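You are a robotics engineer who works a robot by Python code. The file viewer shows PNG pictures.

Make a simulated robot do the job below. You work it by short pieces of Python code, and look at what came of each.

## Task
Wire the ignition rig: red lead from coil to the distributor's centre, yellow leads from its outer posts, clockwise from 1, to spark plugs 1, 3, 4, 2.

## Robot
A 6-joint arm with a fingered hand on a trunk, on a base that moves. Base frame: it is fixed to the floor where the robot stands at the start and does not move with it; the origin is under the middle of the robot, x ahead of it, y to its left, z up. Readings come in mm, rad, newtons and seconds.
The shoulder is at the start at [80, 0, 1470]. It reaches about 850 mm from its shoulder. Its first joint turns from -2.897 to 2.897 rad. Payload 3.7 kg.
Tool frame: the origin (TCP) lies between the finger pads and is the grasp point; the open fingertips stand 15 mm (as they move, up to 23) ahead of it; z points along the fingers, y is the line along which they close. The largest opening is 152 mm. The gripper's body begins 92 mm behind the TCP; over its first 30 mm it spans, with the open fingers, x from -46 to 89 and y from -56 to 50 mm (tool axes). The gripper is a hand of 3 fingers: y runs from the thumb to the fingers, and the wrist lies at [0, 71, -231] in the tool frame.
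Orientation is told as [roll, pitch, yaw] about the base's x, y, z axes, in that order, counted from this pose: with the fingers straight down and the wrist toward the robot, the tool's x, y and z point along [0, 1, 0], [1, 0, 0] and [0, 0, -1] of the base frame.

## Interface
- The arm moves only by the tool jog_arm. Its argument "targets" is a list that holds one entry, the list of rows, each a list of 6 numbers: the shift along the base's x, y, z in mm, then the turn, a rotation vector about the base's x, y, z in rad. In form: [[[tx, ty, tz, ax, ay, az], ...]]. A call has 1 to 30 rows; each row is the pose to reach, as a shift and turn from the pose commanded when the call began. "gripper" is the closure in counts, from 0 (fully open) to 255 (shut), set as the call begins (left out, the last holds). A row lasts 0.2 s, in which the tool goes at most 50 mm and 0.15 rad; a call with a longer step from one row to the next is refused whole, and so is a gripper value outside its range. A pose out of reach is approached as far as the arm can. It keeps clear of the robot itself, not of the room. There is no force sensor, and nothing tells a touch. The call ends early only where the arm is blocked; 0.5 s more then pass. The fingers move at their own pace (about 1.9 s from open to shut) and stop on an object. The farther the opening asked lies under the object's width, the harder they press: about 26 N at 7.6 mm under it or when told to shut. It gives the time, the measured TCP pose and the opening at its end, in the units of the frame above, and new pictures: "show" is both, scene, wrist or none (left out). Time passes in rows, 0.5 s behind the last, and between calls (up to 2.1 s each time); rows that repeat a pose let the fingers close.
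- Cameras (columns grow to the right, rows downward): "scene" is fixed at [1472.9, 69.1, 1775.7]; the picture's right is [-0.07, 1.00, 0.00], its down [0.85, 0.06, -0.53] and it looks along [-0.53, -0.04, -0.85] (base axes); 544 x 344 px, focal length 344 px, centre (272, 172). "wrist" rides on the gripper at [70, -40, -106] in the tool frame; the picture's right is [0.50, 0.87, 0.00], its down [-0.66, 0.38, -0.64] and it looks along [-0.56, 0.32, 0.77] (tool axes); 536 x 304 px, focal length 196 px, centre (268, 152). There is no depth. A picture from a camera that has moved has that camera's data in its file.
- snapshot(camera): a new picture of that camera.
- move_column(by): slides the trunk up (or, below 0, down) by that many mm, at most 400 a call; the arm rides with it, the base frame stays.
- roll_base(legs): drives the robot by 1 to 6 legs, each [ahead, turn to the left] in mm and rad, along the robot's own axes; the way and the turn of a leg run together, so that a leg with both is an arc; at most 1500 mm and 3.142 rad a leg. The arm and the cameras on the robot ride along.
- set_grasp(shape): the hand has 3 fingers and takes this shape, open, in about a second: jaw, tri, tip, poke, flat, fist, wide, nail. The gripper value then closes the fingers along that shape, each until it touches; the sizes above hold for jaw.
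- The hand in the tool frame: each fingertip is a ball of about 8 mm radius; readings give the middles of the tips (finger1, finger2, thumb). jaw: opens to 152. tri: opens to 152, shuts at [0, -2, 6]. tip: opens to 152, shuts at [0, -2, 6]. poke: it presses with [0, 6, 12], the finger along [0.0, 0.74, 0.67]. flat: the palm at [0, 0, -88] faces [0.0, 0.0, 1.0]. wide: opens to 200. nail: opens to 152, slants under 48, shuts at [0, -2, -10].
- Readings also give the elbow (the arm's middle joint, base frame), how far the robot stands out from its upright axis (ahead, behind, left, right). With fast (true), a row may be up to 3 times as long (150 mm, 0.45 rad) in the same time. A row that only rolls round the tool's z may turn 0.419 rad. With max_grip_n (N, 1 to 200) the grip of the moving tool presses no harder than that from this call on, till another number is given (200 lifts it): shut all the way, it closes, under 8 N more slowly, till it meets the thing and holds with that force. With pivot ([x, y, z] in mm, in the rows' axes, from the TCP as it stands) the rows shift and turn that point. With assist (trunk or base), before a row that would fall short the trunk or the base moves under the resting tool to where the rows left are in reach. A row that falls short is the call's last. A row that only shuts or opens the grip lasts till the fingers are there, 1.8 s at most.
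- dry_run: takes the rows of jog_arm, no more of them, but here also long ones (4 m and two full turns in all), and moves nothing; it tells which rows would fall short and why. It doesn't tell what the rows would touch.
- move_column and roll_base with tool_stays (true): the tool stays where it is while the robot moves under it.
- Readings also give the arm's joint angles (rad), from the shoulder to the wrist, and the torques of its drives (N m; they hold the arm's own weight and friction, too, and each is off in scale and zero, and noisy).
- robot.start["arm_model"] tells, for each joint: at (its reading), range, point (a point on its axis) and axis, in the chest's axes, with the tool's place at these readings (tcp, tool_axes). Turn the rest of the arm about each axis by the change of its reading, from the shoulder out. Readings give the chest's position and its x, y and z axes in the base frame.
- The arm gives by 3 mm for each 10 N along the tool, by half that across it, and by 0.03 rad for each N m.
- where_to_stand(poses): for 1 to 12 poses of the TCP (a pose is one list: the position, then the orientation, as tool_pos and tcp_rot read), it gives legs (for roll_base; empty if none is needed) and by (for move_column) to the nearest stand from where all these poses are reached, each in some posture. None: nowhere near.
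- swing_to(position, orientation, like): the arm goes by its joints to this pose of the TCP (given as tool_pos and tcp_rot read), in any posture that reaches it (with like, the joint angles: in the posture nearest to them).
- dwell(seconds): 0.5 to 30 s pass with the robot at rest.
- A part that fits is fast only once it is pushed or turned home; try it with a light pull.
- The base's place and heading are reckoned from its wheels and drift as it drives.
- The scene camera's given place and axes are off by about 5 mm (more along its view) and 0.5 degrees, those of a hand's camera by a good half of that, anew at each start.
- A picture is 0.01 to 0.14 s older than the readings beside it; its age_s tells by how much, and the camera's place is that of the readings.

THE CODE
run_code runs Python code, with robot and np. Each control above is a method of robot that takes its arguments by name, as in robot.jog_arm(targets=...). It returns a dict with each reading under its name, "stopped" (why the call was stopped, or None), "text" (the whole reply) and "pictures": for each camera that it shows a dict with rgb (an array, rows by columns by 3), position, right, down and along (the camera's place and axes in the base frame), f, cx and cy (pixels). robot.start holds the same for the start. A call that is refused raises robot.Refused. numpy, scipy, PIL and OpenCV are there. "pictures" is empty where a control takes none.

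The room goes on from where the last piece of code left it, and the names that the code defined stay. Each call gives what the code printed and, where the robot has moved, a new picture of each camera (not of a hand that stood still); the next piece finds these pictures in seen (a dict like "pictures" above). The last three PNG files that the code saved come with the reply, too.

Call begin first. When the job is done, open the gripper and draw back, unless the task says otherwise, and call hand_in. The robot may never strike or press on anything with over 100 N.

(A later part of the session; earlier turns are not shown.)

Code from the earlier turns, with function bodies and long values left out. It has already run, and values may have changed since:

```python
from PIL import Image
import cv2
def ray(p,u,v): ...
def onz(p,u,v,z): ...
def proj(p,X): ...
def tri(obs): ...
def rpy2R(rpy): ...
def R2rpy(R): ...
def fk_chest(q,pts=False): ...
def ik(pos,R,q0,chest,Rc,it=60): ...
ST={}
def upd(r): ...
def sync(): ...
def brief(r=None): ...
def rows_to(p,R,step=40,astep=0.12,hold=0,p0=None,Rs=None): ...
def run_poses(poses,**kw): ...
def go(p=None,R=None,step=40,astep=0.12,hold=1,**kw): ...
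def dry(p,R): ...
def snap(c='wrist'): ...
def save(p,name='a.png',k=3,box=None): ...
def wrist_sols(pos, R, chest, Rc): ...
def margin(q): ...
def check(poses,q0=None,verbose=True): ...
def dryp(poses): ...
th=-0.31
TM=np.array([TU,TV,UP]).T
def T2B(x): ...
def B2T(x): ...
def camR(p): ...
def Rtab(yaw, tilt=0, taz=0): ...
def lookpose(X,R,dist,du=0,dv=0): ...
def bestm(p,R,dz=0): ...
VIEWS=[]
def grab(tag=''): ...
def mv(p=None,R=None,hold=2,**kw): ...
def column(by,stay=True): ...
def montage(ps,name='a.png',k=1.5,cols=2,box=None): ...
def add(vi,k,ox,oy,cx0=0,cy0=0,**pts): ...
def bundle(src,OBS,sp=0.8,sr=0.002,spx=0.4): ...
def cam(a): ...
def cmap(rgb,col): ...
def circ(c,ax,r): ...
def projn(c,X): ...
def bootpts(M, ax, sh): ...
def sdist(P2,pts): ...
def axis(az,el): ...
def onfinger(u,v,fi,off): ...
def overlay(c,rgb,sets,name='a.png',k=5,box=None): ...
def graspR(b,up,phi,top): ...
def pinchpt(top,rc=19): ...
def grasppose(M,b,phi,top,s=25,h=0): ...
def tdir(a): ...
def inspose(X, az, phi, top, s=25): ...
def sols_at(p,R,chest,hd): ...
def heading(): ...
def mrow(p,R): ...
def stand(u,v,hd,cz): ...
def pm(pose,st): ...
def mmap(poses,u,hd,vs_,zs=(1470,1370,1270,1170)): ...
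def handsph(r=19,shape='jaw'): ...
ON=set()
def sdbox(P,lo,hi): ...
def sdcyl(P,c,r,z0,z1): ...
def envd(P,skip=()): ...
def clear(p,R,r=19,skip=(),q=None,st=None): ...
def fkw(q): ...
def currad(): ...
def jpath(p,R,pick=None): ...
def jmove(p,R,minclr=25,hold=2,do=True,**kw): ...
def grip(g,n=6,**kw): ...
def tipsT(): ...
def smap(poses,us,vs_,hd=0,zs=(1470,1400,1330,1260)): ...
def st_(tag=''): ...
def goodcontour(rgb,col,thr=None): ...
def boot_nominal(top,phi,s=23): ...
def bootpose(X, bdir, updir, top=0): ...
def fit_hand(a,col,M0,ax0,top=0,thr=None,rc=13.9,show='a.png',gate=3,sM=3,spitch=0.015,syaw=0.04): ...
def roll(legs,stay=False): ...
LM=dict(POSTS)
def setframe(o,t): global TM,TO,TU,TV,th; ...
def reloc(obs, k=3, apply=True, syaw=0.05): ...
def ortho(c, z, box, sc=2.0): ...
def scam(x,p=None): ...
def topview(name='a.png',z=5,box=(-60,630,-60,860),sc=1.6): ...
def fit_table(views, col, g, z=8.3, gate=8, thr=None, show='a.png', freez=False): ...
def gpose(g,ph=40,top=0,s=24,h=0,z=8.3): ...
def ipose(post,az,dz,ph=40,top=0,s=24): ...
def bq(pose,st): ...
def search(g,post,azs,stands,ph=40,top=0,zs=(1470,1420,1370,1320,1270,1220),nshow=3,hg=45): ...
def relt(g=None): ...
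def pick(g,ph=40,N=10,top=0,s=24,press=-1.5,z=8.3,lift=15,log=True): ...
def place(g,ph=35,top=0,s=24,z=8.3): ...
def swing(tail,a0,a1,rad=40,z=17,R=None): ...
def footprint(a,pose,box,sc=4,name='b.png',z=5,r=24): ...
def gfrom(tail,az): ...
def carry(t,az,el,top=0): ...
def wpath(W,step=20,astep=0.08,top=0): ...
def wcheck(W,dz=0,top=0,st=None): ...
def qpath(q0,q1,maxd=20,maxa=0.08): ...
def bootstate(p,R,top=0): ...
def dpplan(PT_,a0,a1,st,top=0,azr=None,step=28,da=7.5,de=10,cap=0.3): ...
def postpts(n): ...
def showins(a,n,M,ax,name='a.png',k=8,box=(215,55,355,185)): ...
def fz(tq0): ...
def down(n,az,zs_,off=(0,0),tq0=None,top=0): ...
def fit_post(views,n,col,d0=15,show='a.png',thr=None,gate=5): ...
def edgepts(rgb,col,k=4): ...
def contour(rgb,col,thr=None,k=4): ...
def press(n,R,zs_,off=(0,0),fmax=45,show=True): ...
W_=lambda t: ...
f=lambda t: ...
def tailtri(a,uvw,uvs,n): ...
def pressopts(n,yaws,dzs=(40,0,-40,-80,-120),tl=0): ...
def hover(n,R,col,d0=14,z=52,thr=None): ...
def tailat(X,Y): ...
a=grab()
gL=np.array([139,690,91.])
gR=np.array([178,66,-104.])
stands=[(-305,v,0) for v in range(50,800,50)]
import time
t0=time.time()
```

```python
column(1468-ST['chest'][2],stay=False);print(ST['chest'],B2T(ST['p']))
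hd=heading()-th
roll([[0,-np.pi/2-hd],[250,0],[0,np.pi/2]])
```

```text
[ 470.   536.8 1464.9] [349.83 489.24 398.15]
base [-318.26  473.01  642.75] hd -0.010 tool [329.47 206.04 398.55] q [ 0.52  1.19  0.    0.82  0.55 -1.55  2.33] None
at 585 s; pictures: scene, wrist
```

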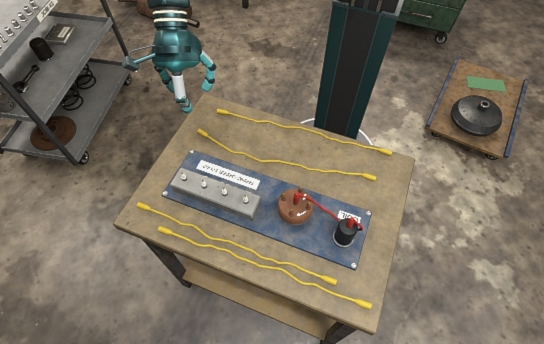

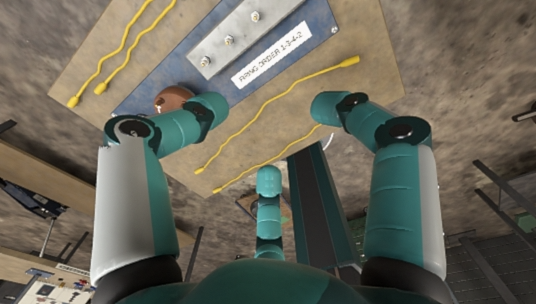

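```python
print(LM)
for P in (ipose('P1',180,70),ipose('DN',150,70),ipose('DN',190,70)):
    print(bq(P,(ST['chest'],heading())))
```

```text
{'CO': (373.1, 643, 127.3), 'DC': (353.05, 489.2, 117.2), 'DF': (390, 489.2, 107), 'DL': (353.1, 526.2, 107), 'DN': (316.1, 489.2, 107), 'DR': (353.05, 452.2, 107), 'P1': (387.1, 349.1, 84), 'P2': (387.1, 281.1, 84), 'P3': (387.1, 213.1, 84), 'P4': (387.1, 145.1, 84), 'sNL': (269, 692.5, 10)}
(np.float64(0.5662440205659932), array([ 0.13,  0.45,  0.  ,  1.17, -0.81, -0.67, -1.6 ]))
(np.float64(0.42319526014867104), array([-0.38,  0.49,  0.  ,  1.21, -1.18, -1.58, -1.05]))
(np.float64(0.7884356409318315), array([-0.13,  0.2 ,  0.  ,  1.65, -0.73, -0.89, -1.73]))
at 585 s; pictures: none, as the robot has not moved
```

```python
def relview(poses,k=3):
    idx=[]
    for i,P in enumerate(poses):
        jmove(*P,hold=3,gripper=90);a=grab('rel');idx.append(len(VIEWS)-1)
        c=cam(a);im=cv2.resize(a['rgb'],None,fx=k,fy=k,interpolation=cv2.INTER_CUBIC)
        for n,t in LM.items():
            if n in ON:continue
            x=projn(c,T2B(t))[0]*k
            if 0<x[0]<im.shape[1] and 0<x[1]<im.shape[0]:
                cv2.circle(im,(int(x[0]),int(x[1])),2,(0,255,0),-1);cv2.putText(im,'%s %d,%d'%(n,x[0],x[1]),(int(x[0])+10,int(x[1])-10),0,0.5,(0,255,0),1)
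        Image.fromarray(im).save('abc'[i%3]+'.png')
    print(idx);return idx
relview([ipose('P1',180,70),ipose('DN',190,70),ipose('DN',150,70)])
```

```text
jpath 44 clear (61.3, 'P1', 0) box [334. 130. 177.] [462. 349. 390.] q [ 0.13  0.45  0.    1.17 -0.81 -0.67 -1.6 ]
jpath 5 clear (51.1, 'DN', 0) box [306. 379. 181.] [368. 487. 200.] q [-0.13  0.2   0.    1.65 -0.73 -0.89 -1.73]
jpath 7 clear (46.8, 'DN', 0) box [307. 490. 180.] [311. 494. 200.] q [-0.38  0.48  0.    1.22 -1.18 -1.59 -1.06]
[125, 126, 127]
at 599 s; pictures: scene, wrist, a.png, b.png, c.png
```

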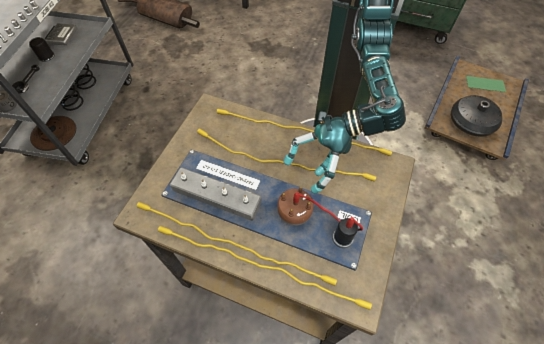

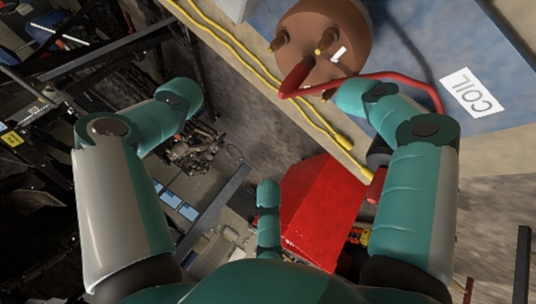

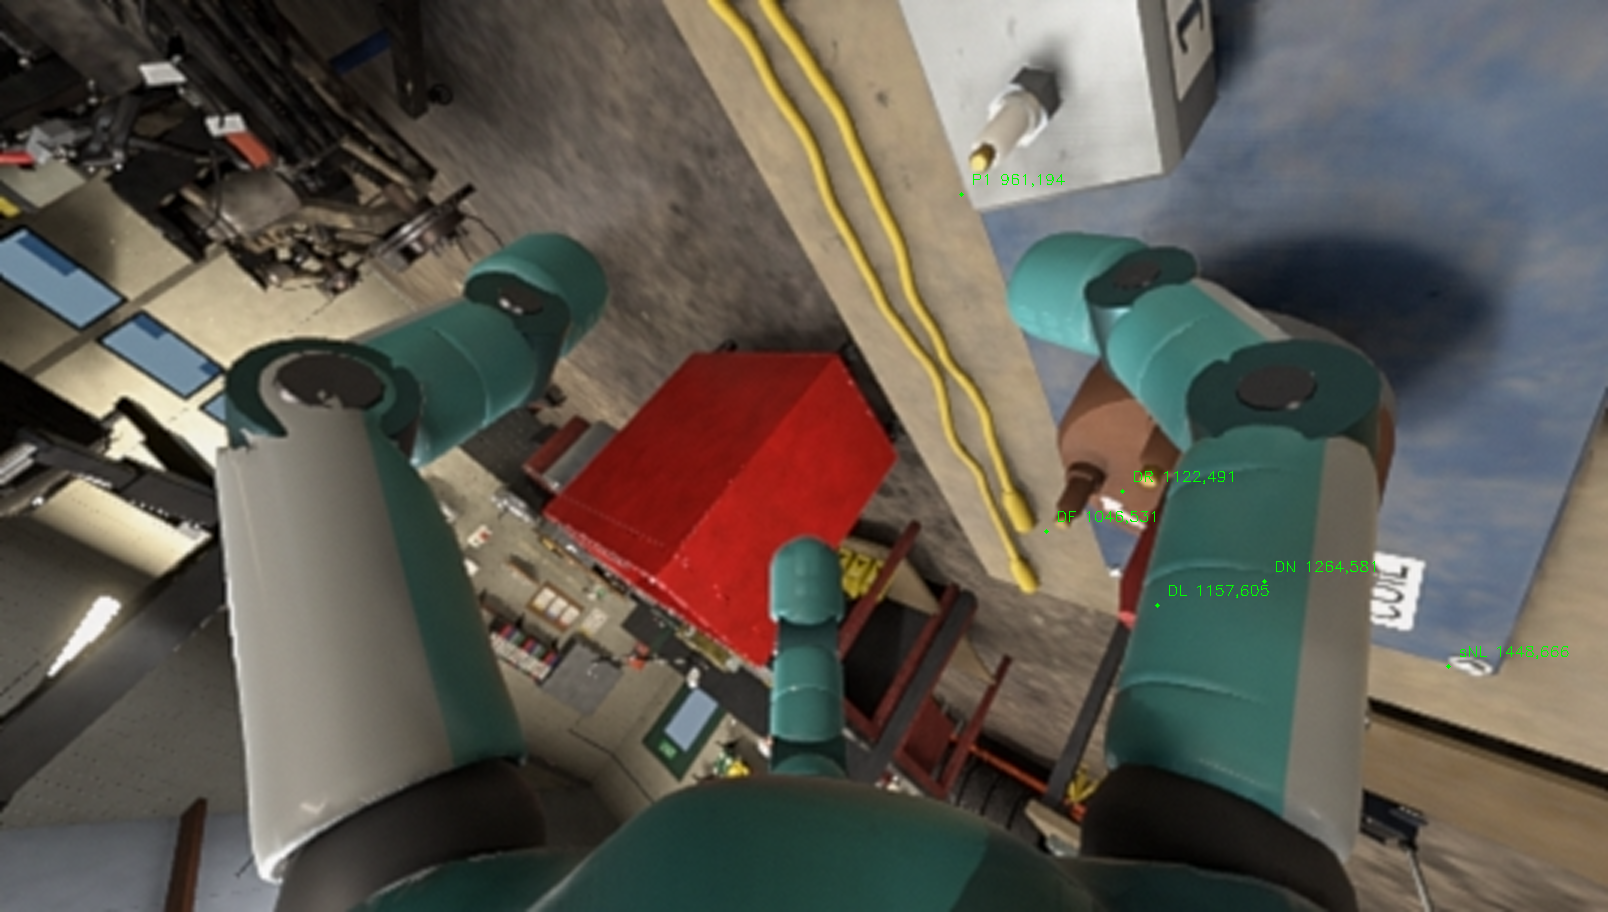

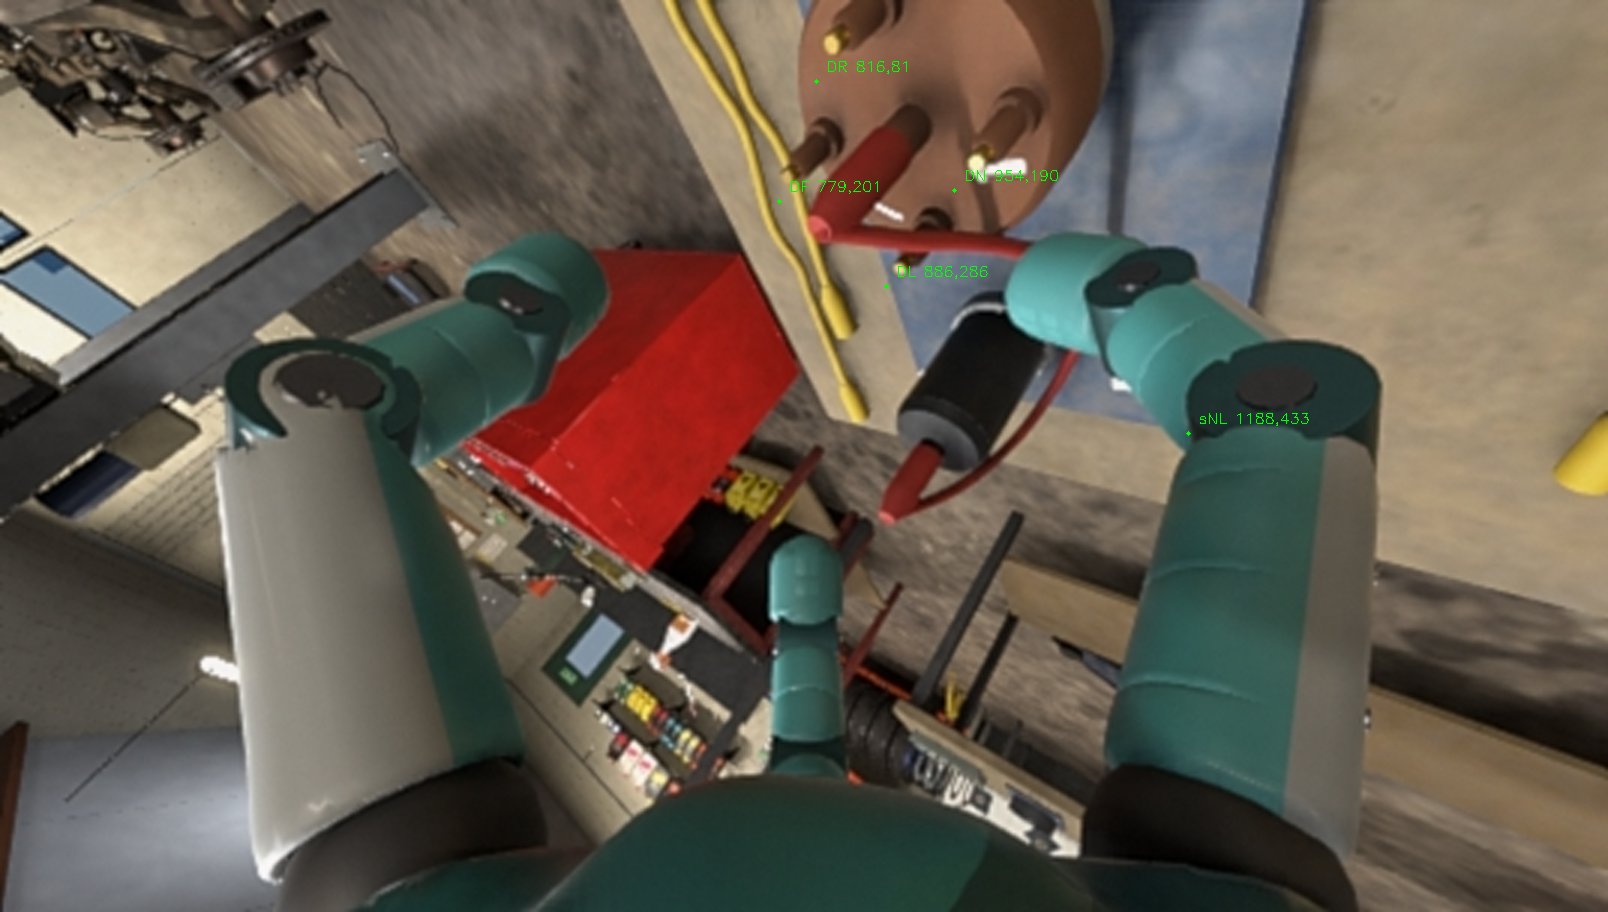

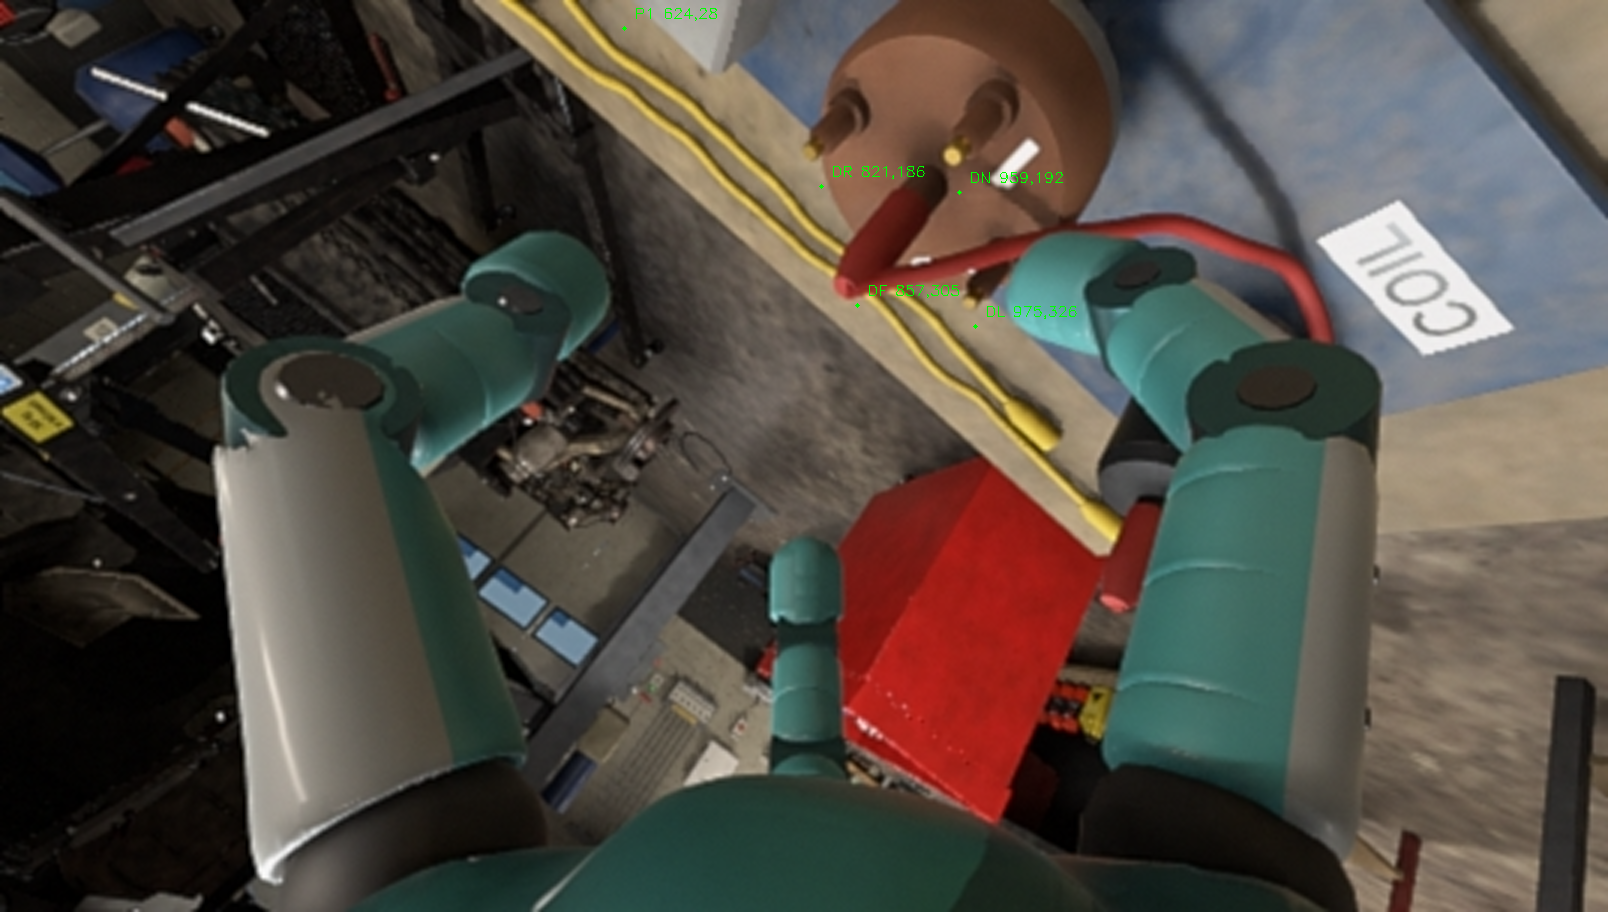

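```python
reloc({125:{'P1':(979,161),'DR':(1148,482),'DF':(1062,522),'sNL':(1470,665)},126:{'DR':(832,44),'DN':(976,163),'DL':(899,268)},127:{'DR':(812,153),'DN':(954,155),'DL':(972,301)}})
print(B2T(ST['chest']),heading()-th)
def chk(idx,k=6,w=25):
    rows=[]
    for v in idx:
        c=cam(VIEWS[v]);L=[]
        for n,t in LM.items():
            if n in ON:continue
            x=projn(c,T2B(t))[0]
            if 5<x[0]<531 and 5<x[1]<299 and (T2B(t)-c['position'])@c['along']>0 and len(L)<6:
                b=x.astype(int);im=np.asarray(Image.fromarray(c['rgb']).crop((b[0]-w,b[1]-w,b[0]+w,b[1]+w)).resize((2*w*k,2*w*k),Image.BICUBIC)).copy()
                p=((x-(b-w))*k).astype(int);cv2.circle(im,tuple(p),2,(0,255,0),-1);cv2.putText(im,n,(5,20),0,0.7,(0,255,0),2);L.append(im)
        while len(L)<6:L.append(np.zeros((2*w*k,2*w*k,3),np.uint8))
        rows.append(np.hstack(L))
    Image.fromarray(np.vstack(rows)).save('a.png')
chk([125,126,127])
for a_ in (0,1,2,3,4,5):
    yaw=a_*np.pi/3;print(round(yaw,2),bq((T2B([140,680,17]),Rtab(yaw)),(ST['chest'],heading())))
print(np.degrees([np.arctan2(*(((Rtab(0)@x)@TM)[[1,0]])) for x in np.eye(3)[:2]]))
```

```text
shift [-8.49 -8.25 -0.2 ] yaw -0.0080 res max 0.72 rms 0.31 view dev [[0.1, -0.2, -0.3], [0.2, -0.1, 0.3], [-0.3, 0.3, 0.1]]
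[-310.22  475.55  643.15] -0.0030273194029013517
0.0 (-1, None)
1.05 (-1, None)
2.09 (np.float64(0.5630583303585053), array([-0.67,  0.47,  0.  ,  0.81, -0.7 , -1.44, -1.27]))
3.14 (np.float64(0.6622493441869892), array([-0.6 ,  0.22,  0.  ,  1.22, -0.49, -0.89, -2.34]))
4.19 (np.float64(0.7134012190431633), array([-0.41,  0.22,  0.  ,  1.21,  0.51, -0.91,  2.29]))
5.24 (np.float64(0.548116688627527), array([-0.34,  0.49,  0.  ,  0.79,  0.69, -1.46,  1.24]))
[90.  0.]
at 599 s; pictures: a.png
```

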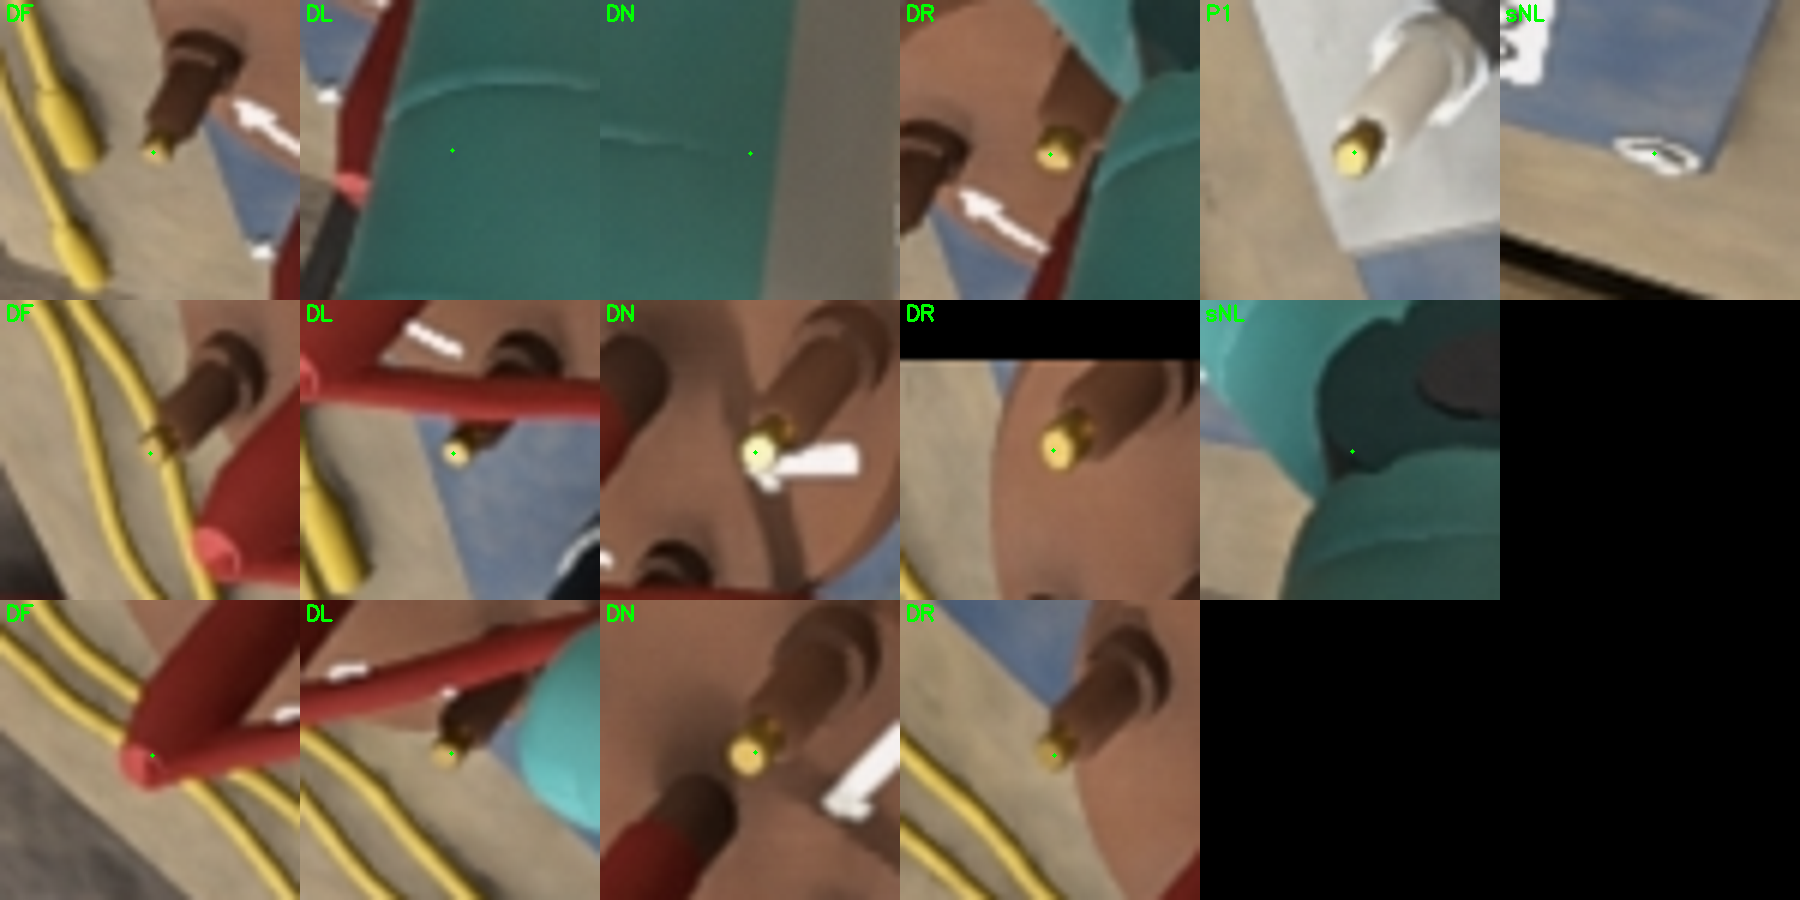

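```python
Rp=Rtab(2.094)
jmove(T2B([139,680,70]),Rp,hold=3,gripper=120)
a=grab();g=fit_table([a],'y',gL,thr=0.33)
Image.fromarray(ortho(cam(a),5,(40,280,520,790),4)).save('b.png')
```

```text
jpath 8 clear (53.3, 'DC', 24) box [139. 528.  70.] [300. 680. 180.] q [-0.68  0.4   0.    1.14 -0.69 -1.64 -1.44]
boot at [141.24 687.73] z 8.3 az 88.8 n [120] rms 0.32
at 601 s; pictures: scene, wrist, a.png, b.png
```

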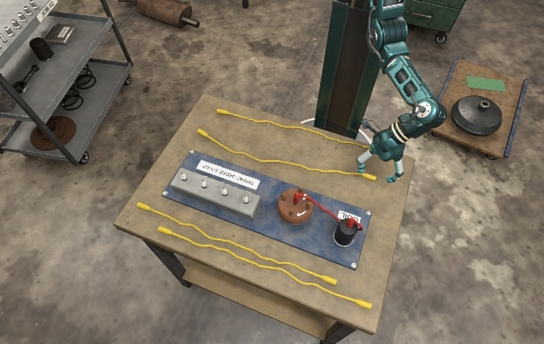

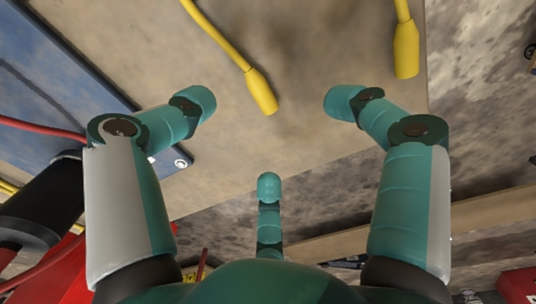

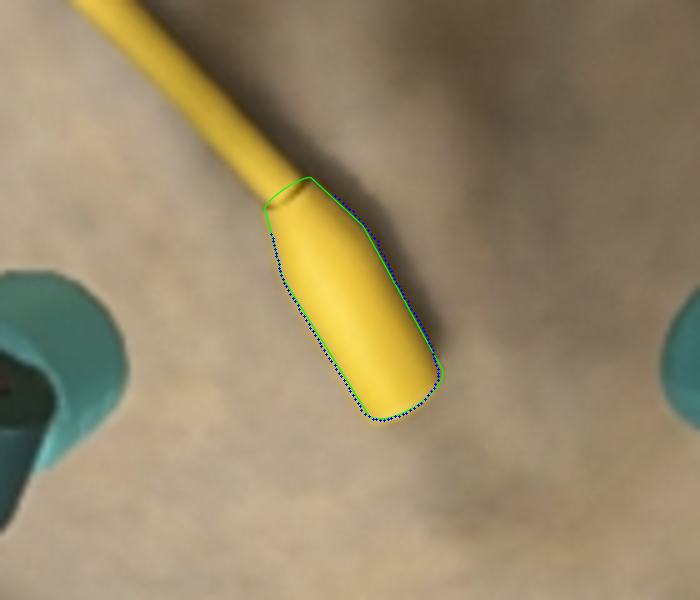

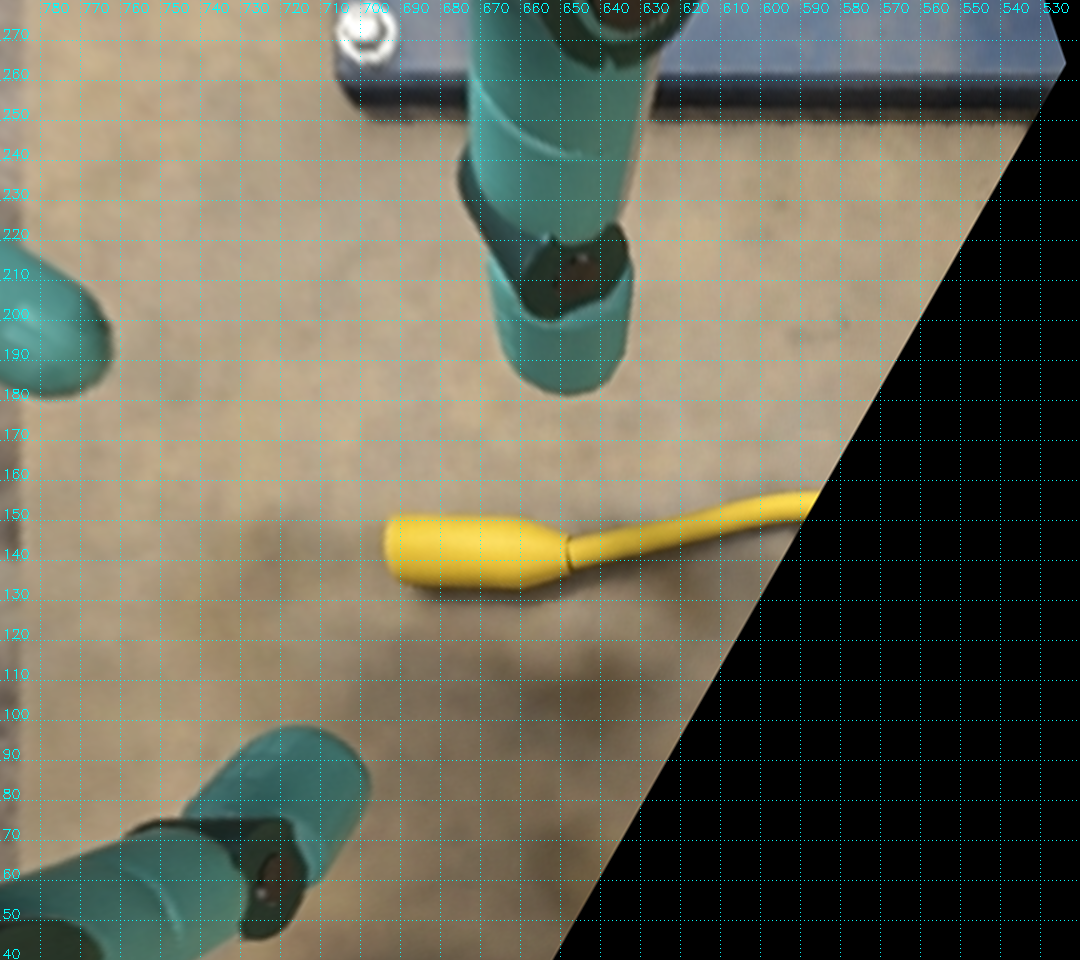

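```python
tail=g[:2]-40*np.array([np.cos(np.radians(g[2])),np.sin(np.radians(g[2]))]);print(tail)
st=(ST['chest'],heading())
for az in (89,80,70,60):
    print(az,[(h,round(float(bq(gpose(gfrom(tail,az),40,h=h),st)[0]),2)) for h in (0,24,45,70)],bq(gpose(gfrom(tail,az),40),st)[1])
for az in (140,145,150,155,160):
    print(az,[(dz,np.round(bq(ipose('DN',az,-16),(ST['chest']+[0,0,dz],heading()))[1],2)) for dz in (0,-40)])
```

```text
[140.41 647.74]
89 [(0, -1.0), (24, 0.36), (45, 0.21), (70, 0.08)] None
80 [(0, 0.27), (24, 0.31), (45, 0.2), (70, 0.09)] [-0.07  0.61  0.    0.3   0.53 -1.47 -0.76]
70 [(0, 0.44), (24, 0.32), (45, 0.23), (70, 0.14)] [-0.06  0.39  0.    0.72  0.61 -1.57 -0.53]
60 [(0, 0.48), (24, 0.38), (45, 0.31), (70, 0.23)] [-0.07  0.27  0.    0.91  0.68 -1.53 -0.36]
Traceback (most recent call last):
  File "code110", line 6, in <module>
    print(az,[(dz,np.round(bq(ipose('DN',az,-16),(ST['chest']+[0,0,dz],heading()))[1],2)) for dz in (0,-40)])
                  ~~~~~~~~^^^^^^^^^^^^^^^^^^^^^^^^^^^^^^^^^^^^^^^^^^^^^^^^^^^^^^^^^^^^^^
TypeError: unsupported operand type(s) for *: 'NoneType' and 'float'
at 601 s; pictures: none, as the robot has not moved
```

```python
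def rtab(poses,dzs=(0,-30,-60,-90),lab=None):
    for i,P in enumerate(poses):
        o=[]
        for dz in dzs:
            m_,q=bq(P,(ST['chest']+[0,0,dz],heading()))
            o.append('%d: -'%dz if q is None else '%d: %.2f (e%.2f w%.2f r%.2f)'%(dz,m_,q[3],q[5],q[6]))
        print(lab[i] if lab else i,' | '.join(o))
azs=(135,140,145,150,155,160)
rtab([ipose('DN',az,-24) for az in azs],lab=azs)
rtab([ipose('DN',az,20) for az in azs],lab=azs)
azs=(89,80,70,60)
rtab([gpose(gfrom(tail,az),40) for az in azs],lab=azs)
rtab([gpose(gfrom(tail,az),40,h=30) for az in azs],lab=azs)
```

```text
135 0: - | -30: - | -60: 0.28 (e0.70 w-1.73 r-0.66) | -90: 0.22 (e0.89 w-1.79 r-0.80)
140 0: - | -30: 0.40 (e0.65 w-1.61 r-0.62) | -60: 0.33 (e0.87 w-1.68 r-0.77) | -90: 0.28 (e1.03 w-1.73 r-0.90)
145 0: 0.51 (e0.55 w-1.48 r-0.55) | -30: 0.45 (e0.83 w-1.56 r-0.73) | -60: 0.39 (e1.01 w-1.61 r-0.87) | -90: 0.35 (e1.14 w-1.66 r-0.98)
150 0: 0.58 (e0.75 w-1.43 r-0.67) | -30: 0.52 (e0.96 w-1.49 r-0.82) | -60: 0.47 (e1.12 w-1.54 r-0.95) | -90: 0.42 (e1.24 w-1.59 r-1.06)
155 0: 0.65 (e0.89 w-1.36 r-0.77) | -30: 0.60 (e1.07 w-1.41 r-0.90) | -60: 0.55 (e1.21 w-1.46 r-1.02) | -90: 0.50 (e1.33 w-1.51 r-1.13)
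160 0: 0.73 (e0.99 w-1.28 r-0.85) | -30: 0.68 (e1.16 w-1.33 r-0.98) | -60: 0.63 (e1.29 w-1.37 r-1.09) | -90: 0.59 (e1.41 w-1.42 r-1.20)
135 0: 0.33 (e0.54 w-1.68 r-0.56) | -30: 0.25 (e0.80 w-1.76 r-0.73) | -60: 0.19 (e0.96 w-1.81 r-0.86) | -90: 0.15 (e1.08 w-1.86 r-0.97)
140 0: 0.36 (e0.77 w-1.65 r-0.70) | -30: 0.30 (e0.95 w-1.70 r-0.83) | -60: 0.26 (e1.09 w-1.75 r-0.95) | -90: 0.22 (e1.20 w-1.79 r-1.06)
145 0: 0.42 (e0.92 w-1.59 r-0.80) | -30: 0.37 (e1.07 w-1.64 r-0.92) | -60: 0.33 (e1.20 w-1.68 r-1.03) | -90: 0.29 (e1.30 w-1.72 r-1.13)
150 0: 0.49 (e1.04 w-1.51 r-0.88) | -30: 0.44 (e1.18 w-1.56 r-1.00) | -60: 0.40 (e1.29 w-1.61 r-1.10) | -90: 0.36 (e1.39 w-1.65 r-1.20)
155 0: 0.57 (e1.14 w-1.43 r-0.96) | -30: 0.53 (e1.27 w-1.48 r-1.07) | -60: 0.48 (e1.38 w-1.53 r-1.17) | -90: 0.44 (e1.47 w-1.57 r-1.27)
160 0: 0.66 (e1.22 w-1.35 r-1.03) | -30: 0.61 (e1.35 w-1.40 r-1.14) | -60: 0.56 (e1.45 w-1.44 r-1.24) | -90: 0.52 (e1.54 w-1.49 r-1.34)
89 0: - | -30: 0.32 (e0.52 w-1.69 r-0.78) | -60: 0.12 (e0.84 w-1.88 r-0.68) | -90: -
80 0: 0.27 (e0.30 w-1.47 r-0.76) | -30: 0.27 (e0.78 w-1.74 r-0.61) | -60: 0.13 (e1.00 w-1.88 r-0.52) | -90: 0.02 (e1.17 w-1.99 r-0.44)
70 0: 0.44 (e0.72 w-1.57 r-0.53) | -30: 0.29 (e0.97 w-1.71 r-0.43) | -60: 0.18 (e1.15 w-1.83 r-0.35) | -90: 0.08 (e1.30 w-1.93 r-0.27)
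60 0: 0.48 (e0.91 w-1.53 r-0.36) | -30: 0.36 (e1.12 w-1.65 r-0.26) | -60: 0.26 (e1.28 w-1.75 r-0.18) | -90: 0.16 (e1.42 w-1.84 r-0.10)
89 0: 0.32 (e0.52 w-1.69 r-0.78) | -30: 0.12 (e0.84 w-1.88 r-0.68) | -60: - | -90: -
80 0: 0.27 (e0.78 w-1.74 r-0.61) | -30: 0.13 (e1.00 w-1.88 r-0.52) | -60: 0.02 (e1.17 w-1.99 r-0.44) | -90: -
70 0: 0.29 (e0.97 w-1.71 r-0.43) | -30: 0.18 (e1.15 w-1.83 r-0.35) | -60: 0.08 (e1.30 w-1.93 r-0.27) | -90: -
60 0: 0.36 (e1.12 w-1.65 r-0.26) | -30: 0.26 (e1.28 w-1.75 r-0.18) | -60: 0.16 (e1.42 w-1.84 r-0.10) | -90: 0.08 (e1.54 w-1.93 r-0.02)
at 601 s; pictures: none, as the robot has not moved
```

```python
swing(tail,142,100,rad=41,z=16)
g=gfrom(tail,65)
jmove(*gpose(g,40,h=60),gripper=165,max_grip_n=200)
mv(*gpose(g,40,h=24),gripper=165,hold=3,step=12)
a=grab();g=fit_table([a],'y',g,thr=0.33,gate=12)
footprint(a,gpose(g,40),(40,280,520,790))
```

```text
jpath 18 clear (24.4, 'table', 24) box [120. 663.  44.] [147. 689.  78.] q [-0.06  0.23  0.    1.22  0.66 -1.79 -0.26]
Traceback (most recent call last):
  File "code112", line 3, in <module>
    jmove(*gpose(g,40,h=60),gripper=165,max_grip_n=200)
    ~~~~~^^^^^^^^^^^^^^^^^^^^^^^^^^^^^^^^^^^^^^^^^^^^^^
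  File "code23", line 50, in jmove
    if cl[0]<minclr: raise Exception('too close')
                     ^^^^^^^^^^^^^^^^^^^^^^^^^^^^
Exception: too close
at 609 s; pictures: scene, wrist
```

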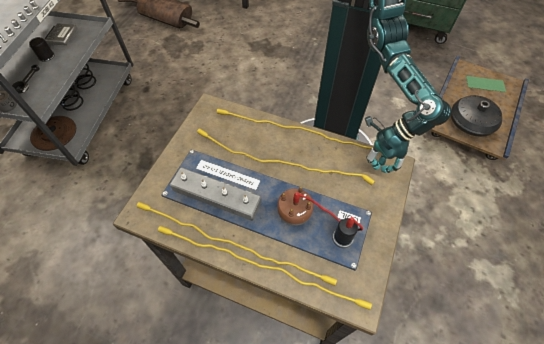

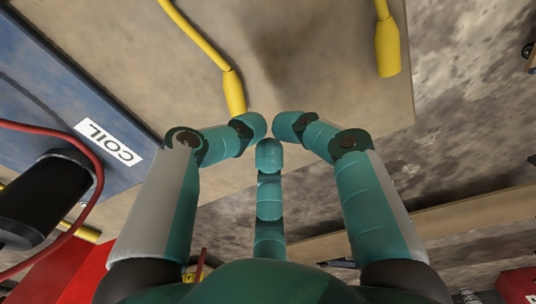

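```python
mv(ST['cp']+[0,0,25],hold=0,gripper=165)
jmove(*gpose(g,40,h=70),gripper=165,max_grip_n=200)
mv(*gpose(g,40,h=24),gripper=165,hold=3,step=12)
a=grab();g=fit_table([a],'y',g,thr=0.33,gate=12)
footprint(a,gpose(g,40),(0,280,500,790))
```

```text
jpath 18 clear (34.2, 'table', 24) box [122. 663.  62.] [147. 691.  88.] q [-0.06  0.23  0.    1.27  0.67 -1.83 -0.24]
boot at [156.5  682.48] z 8.3 az 66.5 n [117] rms 0.21
at 615 s; pictures: scene, wrist, a.png, b.png
```

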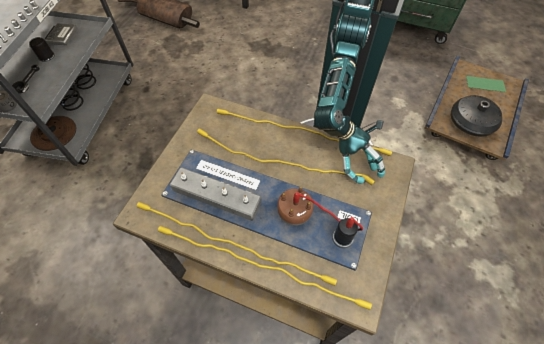

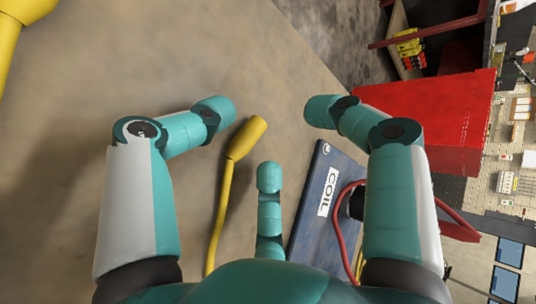

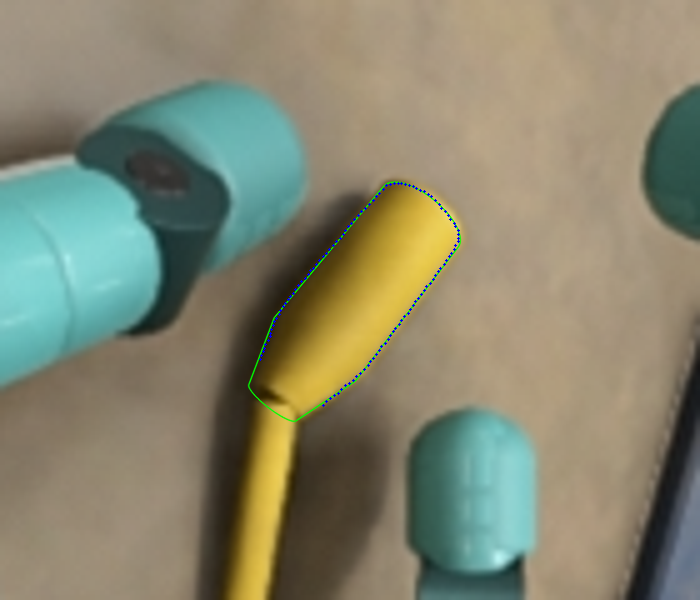

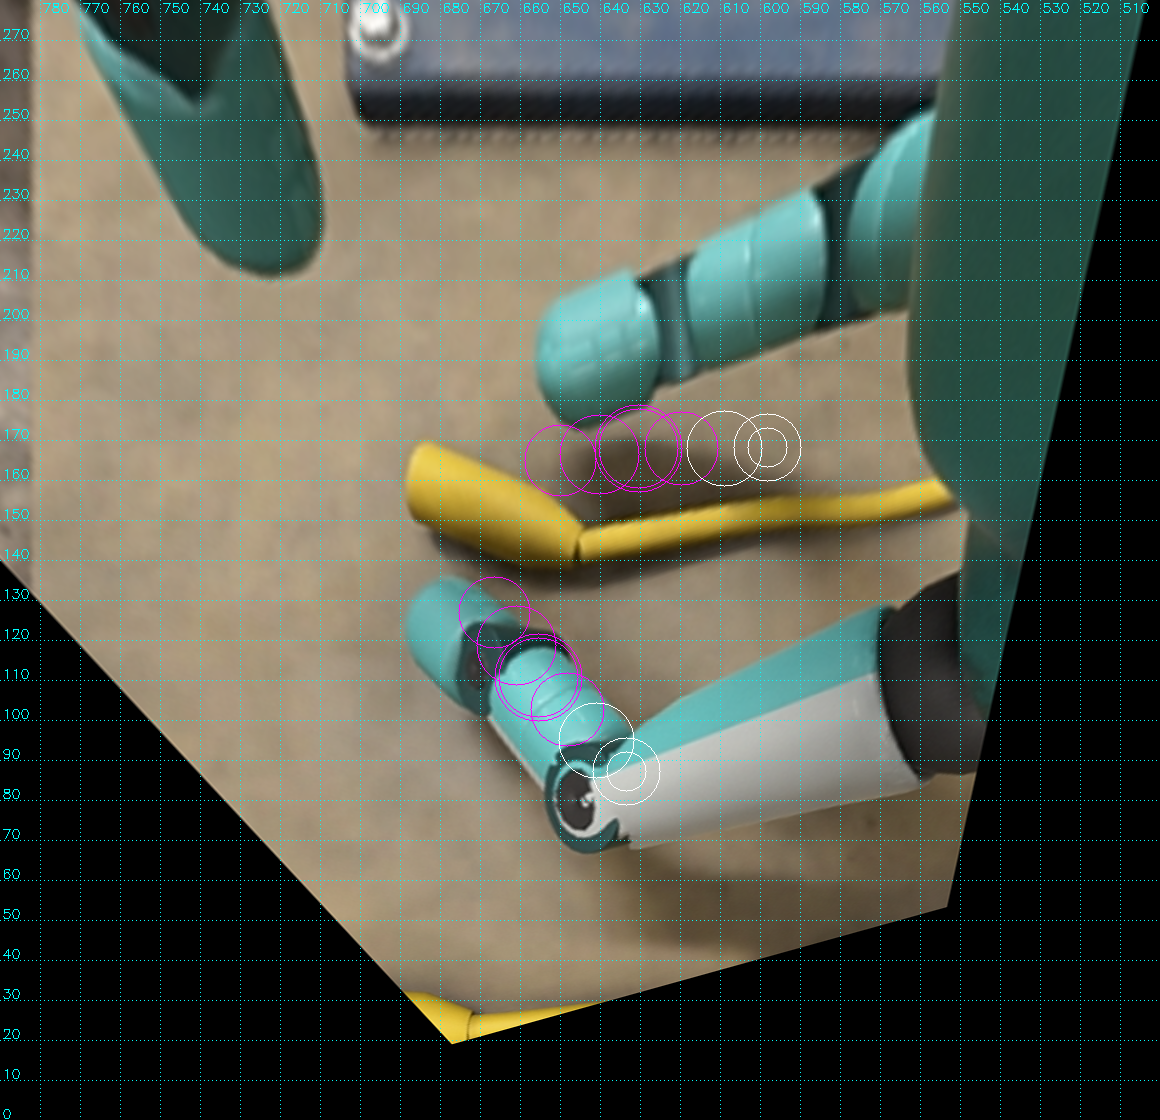

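```python
a,b=pick(g,40,N=8,lift=20)
go(gripper=255,max_grip_n=9.5,hold=3);st_('9.5');b=grab()
BM,BA=fit_hand(b,'y',*boot_nominal(0,np.radians(40),25),rc=17,thr=0.33,spitch=0.15)
print(bootstate(ST['p'],ST['R']))
```

```text
3 cmd-meas [ 0.51 -2.9   0.83] gap 33.4 tipsT [[155.9, 683.1, 35.4], [164.5, 651.7, 6.6], [125.9, 669.2, 7.1]] tool [[21.4, 13.2, 6.8], [-22.0, 11.9, 5.8], [-0.3, -24.5, 6.0]] tq [0.03, 7.25, -0.32, 2.72, 0.47, -0.12, 0.02]
211 cmd-meas [-1.21 -4.08  0.43] gap 25.5 tipsT [[153.8, 677.3, 28.5], [162.8, 657.1, 9.0], [132.1, 669.2, 6.7]] tool [[14.5, 8.4, 3.4], [-14.9, 10.4, 4.5], [-0.7, -19.5, 5.1]] tq [-0.18, 6.83, -0.41, 2.7, 0.68, -0.29, -0.06]
shut cmd-meas [ 0.87 -4.04  0.23] gap 21.0 tipsT [[149.0, 671.5, 22.0], [157.8, 658.1, 7.5], [132.8, 669.3, 7.2]] tool [[7.6, 4.2, 1.9], [-13.6, 7.6, 4.5], [-0.1, -16.2, 4.9]] tq [-0.09, 6.75, -0.29, 2.09, 0.31, -0.07, 0.06]
up cmd-meas [ 1.22 -1.83  0.83] gap 22.0 tipsT [[150.7, 673.7, 45.6], [157.5, 655.9, 28.4], [130.4, 667.3, 27.2]] tool [[12.0, 6.9, 3.9], [-13.6, 7.6, 4.5], [0.0, -18.5, 5.0]] tq [0.01, 7.63, -0.29, 2.57, 0.86, -0.17, -0.14]
9.5 cmd-meas [ 0.9  -1.83  0.83] gap 21.0 tipsT [[151.3, 672.5, 45.1], [158.3, 655.3, 27.4], [132.5, 668.3, 27.6]] tool [[10.8, 7.1, 3.5], [-14.8, 7.7, 4.9], [0.6, -16.7, 6.0]] tq [-0.36, 7.13, -0.28, 2.88, 0.8, -0.21, -0.12]
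in hand M [ 4.21  3.24 26.87] ax [-0.49 -0.32 -0.81] chg(lat,up,ax) [ 0.71 -3.26  0.48] yaw,pitch [-1.74  4.53] tips dist [19.79 14.2  14.79] s [14.59 25.74 25.06] h [20.88  3.22  3.39] n 48 rms 0.30
[156.47 684.5   24.23   4.47  65.26]
at 624 s; pictures: scene, wrist, a.png
```

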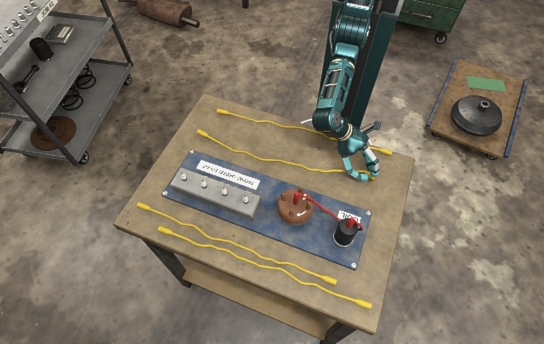

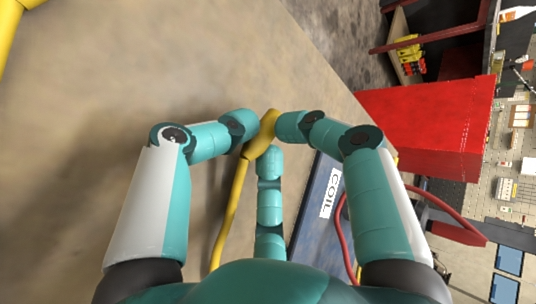

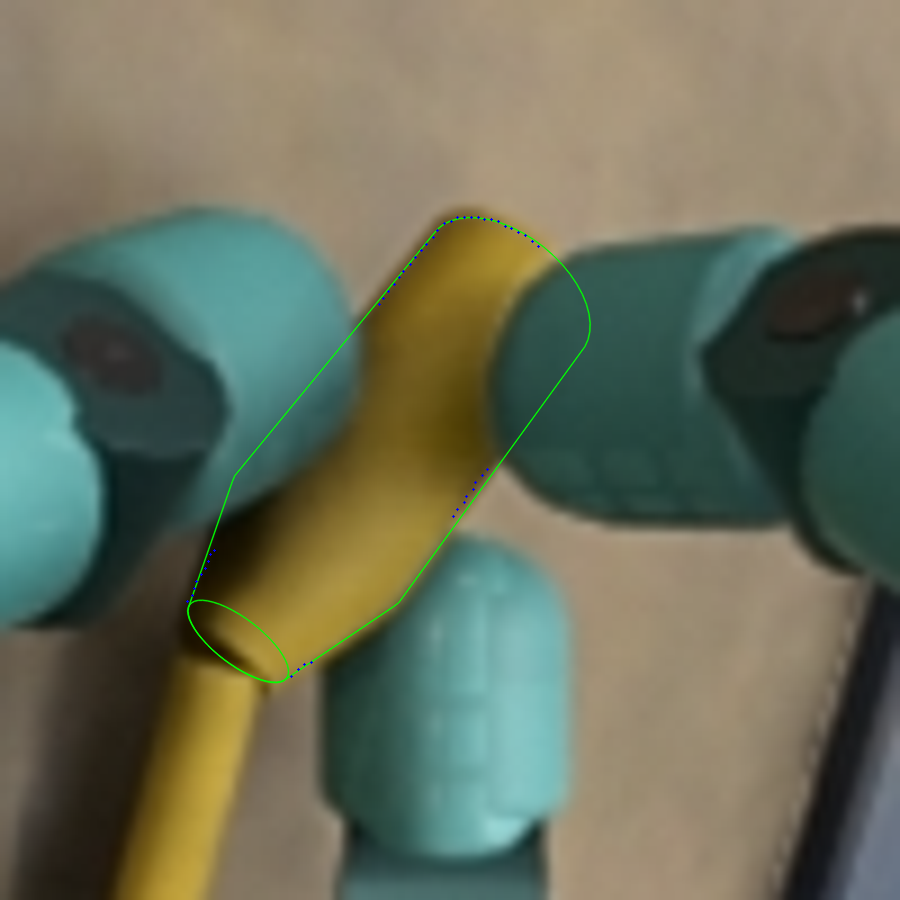

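```python
s0=bootstate(ST['cp'],ST['cR']);print(s0)
W=dpplan([s0[:3],(165,665,60),(200,560,115),(255,495,135),(316.1,489.2,128)],(s0[4],s0[3]),(150,90),(ST['chest'],heading()))
wcheck(W)
```

```text
[157.35 682.67  25.04   4.52  65.43]
min margin 0.15 az [65.0, 90.0, 113.0, 135.0, 158.0, 165.0, 165.0, 165.0, 165.0, 158.0, 158.0, 150.0, 150.0, 150.0, 150.0] el [5.0, 20.0, 40.0, 40.0, 40.0, 60.0, 70.0, 80.0, 80.0, 80.0, 90.0, 90.0, 90.0, 90.0, 90.0] clear (17.4, 'DC')
[(0.34, (18.6, 'table')), (0.19, (42.5, 'table')), (0.15, (67.2, 'table')), (0.2, (78.2, 'table')), (0.24, (89.2, 'table')), (0.23, (103.7, 'table')), (0.28, (112.0, 'table')), (0.35, (118.3, 'DN')), (0.39, (101.6, 'DN')), (0.32, (88.5, 'DN')), (0.41, (77.3, 'DN')), (0.33, (64.3, 'DN')), (0.37, (50.3, 'DN')), (0.41, (37.0, 'DC')), (0.45, (17.4, 'DC'))]
at 624 s; pictures: none, as the robot has not moved
```

```python
W=dpplan([s0[:3],(175,660,45),(215,560,105),(260,495,135),(316.1,489.2,128)],(s0[4],s0[3]),(150,90),(ST['chest'],heading()),azr=(60,150),step=20,cap=0.17)
wcheck(W)
```

```text
min margin 0.13 az [65.0, 75.0, 75.0, 82.0, 90.0, 98.0, 112.0, 120.0, 128.0, 135.0, 142.0, 150.0, 150.0, 150.0, 150.0, 150.0, 150.0, 150.0] el [5.0, 10.0, 10.0, 10.0, 20.0, 30.0, 40.0, 40.0, 40.0, 40.0, 40.0, 40.0, 50.0, 60.0, 60.0, 70.0, 80.0, 90.0] clear (17.4, 'DC')
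[(0.34, (18.6, 'table')), (0.24, (30.9, 'table')), (0.2, (40.8, 'table')), (0.23, (49.4, 'table')), (0.17, (62.1, 'table')), (0.13, (74.5, 'table')), (0.14, (86.4, 'cap')), (0.16, (83.9, 'cap')), (0.17, (80.7, 'DN')), (0.18, (78.4, 'cap')), (0.24, (70.7, 'DN')), (0.3, (63.6, 'DN')), (0.2, (59.2, 'DN')), (0.21, (55.5, 'DN')), (0.23, (51.1, 'DN')), (0.3, (43.9, 'DN')), (0.38, (31.3, 'DC')), (0.45, (17.4, 'DC'))]
at 624 s; pictures: none, as the robot has not moved
```

```python
Ps=wpath(W,step=15,astep=0.07);print(len(Ps),check(Ps) is not None)
run_poses(Ps+[Ps[-1]]*3);st_('over')
a=grab()
BM2,BA2=fit_hand(a,'y',BM,BA,rc=17,thr=0.33,spitch=0.15,show='b.png')
showins(a,'DN',BM2,BA2);
```

```text
ok; min margin 0.13 end [-0.36  0.52  0.    1.01 -1.14 -1.56 -0.96]
47 True
over cmd-meas [ 0.18 -0.37 -0.8 ] gap 20.9 tipsT [[299.7, 499.3, 145.2], [321.1, 502.3, 154.1], [307.3, 478.5, 154.8]] tool [[9.6, 5.6, 2.6], [-13.6, 7.8, 4.7], [-0.2, -16.3, 5.0]] tq [-0.4, 9.9, -0.35, 3.26, -0.91, 0.0, 0.08]
in hand M [ 7.83  3.1  24.34] ax [-0.62 -0.34 -0.7 ] chg(lat,up,ax) [-1.84  4.01  0.35] yaw,pitch [ 2.55 -9.96] tips dist [17.43 14.56 13.39] s [13.34 25.59 25.21] h [14.84 -2.13 -2.08] n 51 rms 0.42
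mouth-post [-4.21  1.23 22.02] axis [ 0.17 -0.05  0.98]
at 635 s; pictures: scene, wrist, b.png, a.png
```

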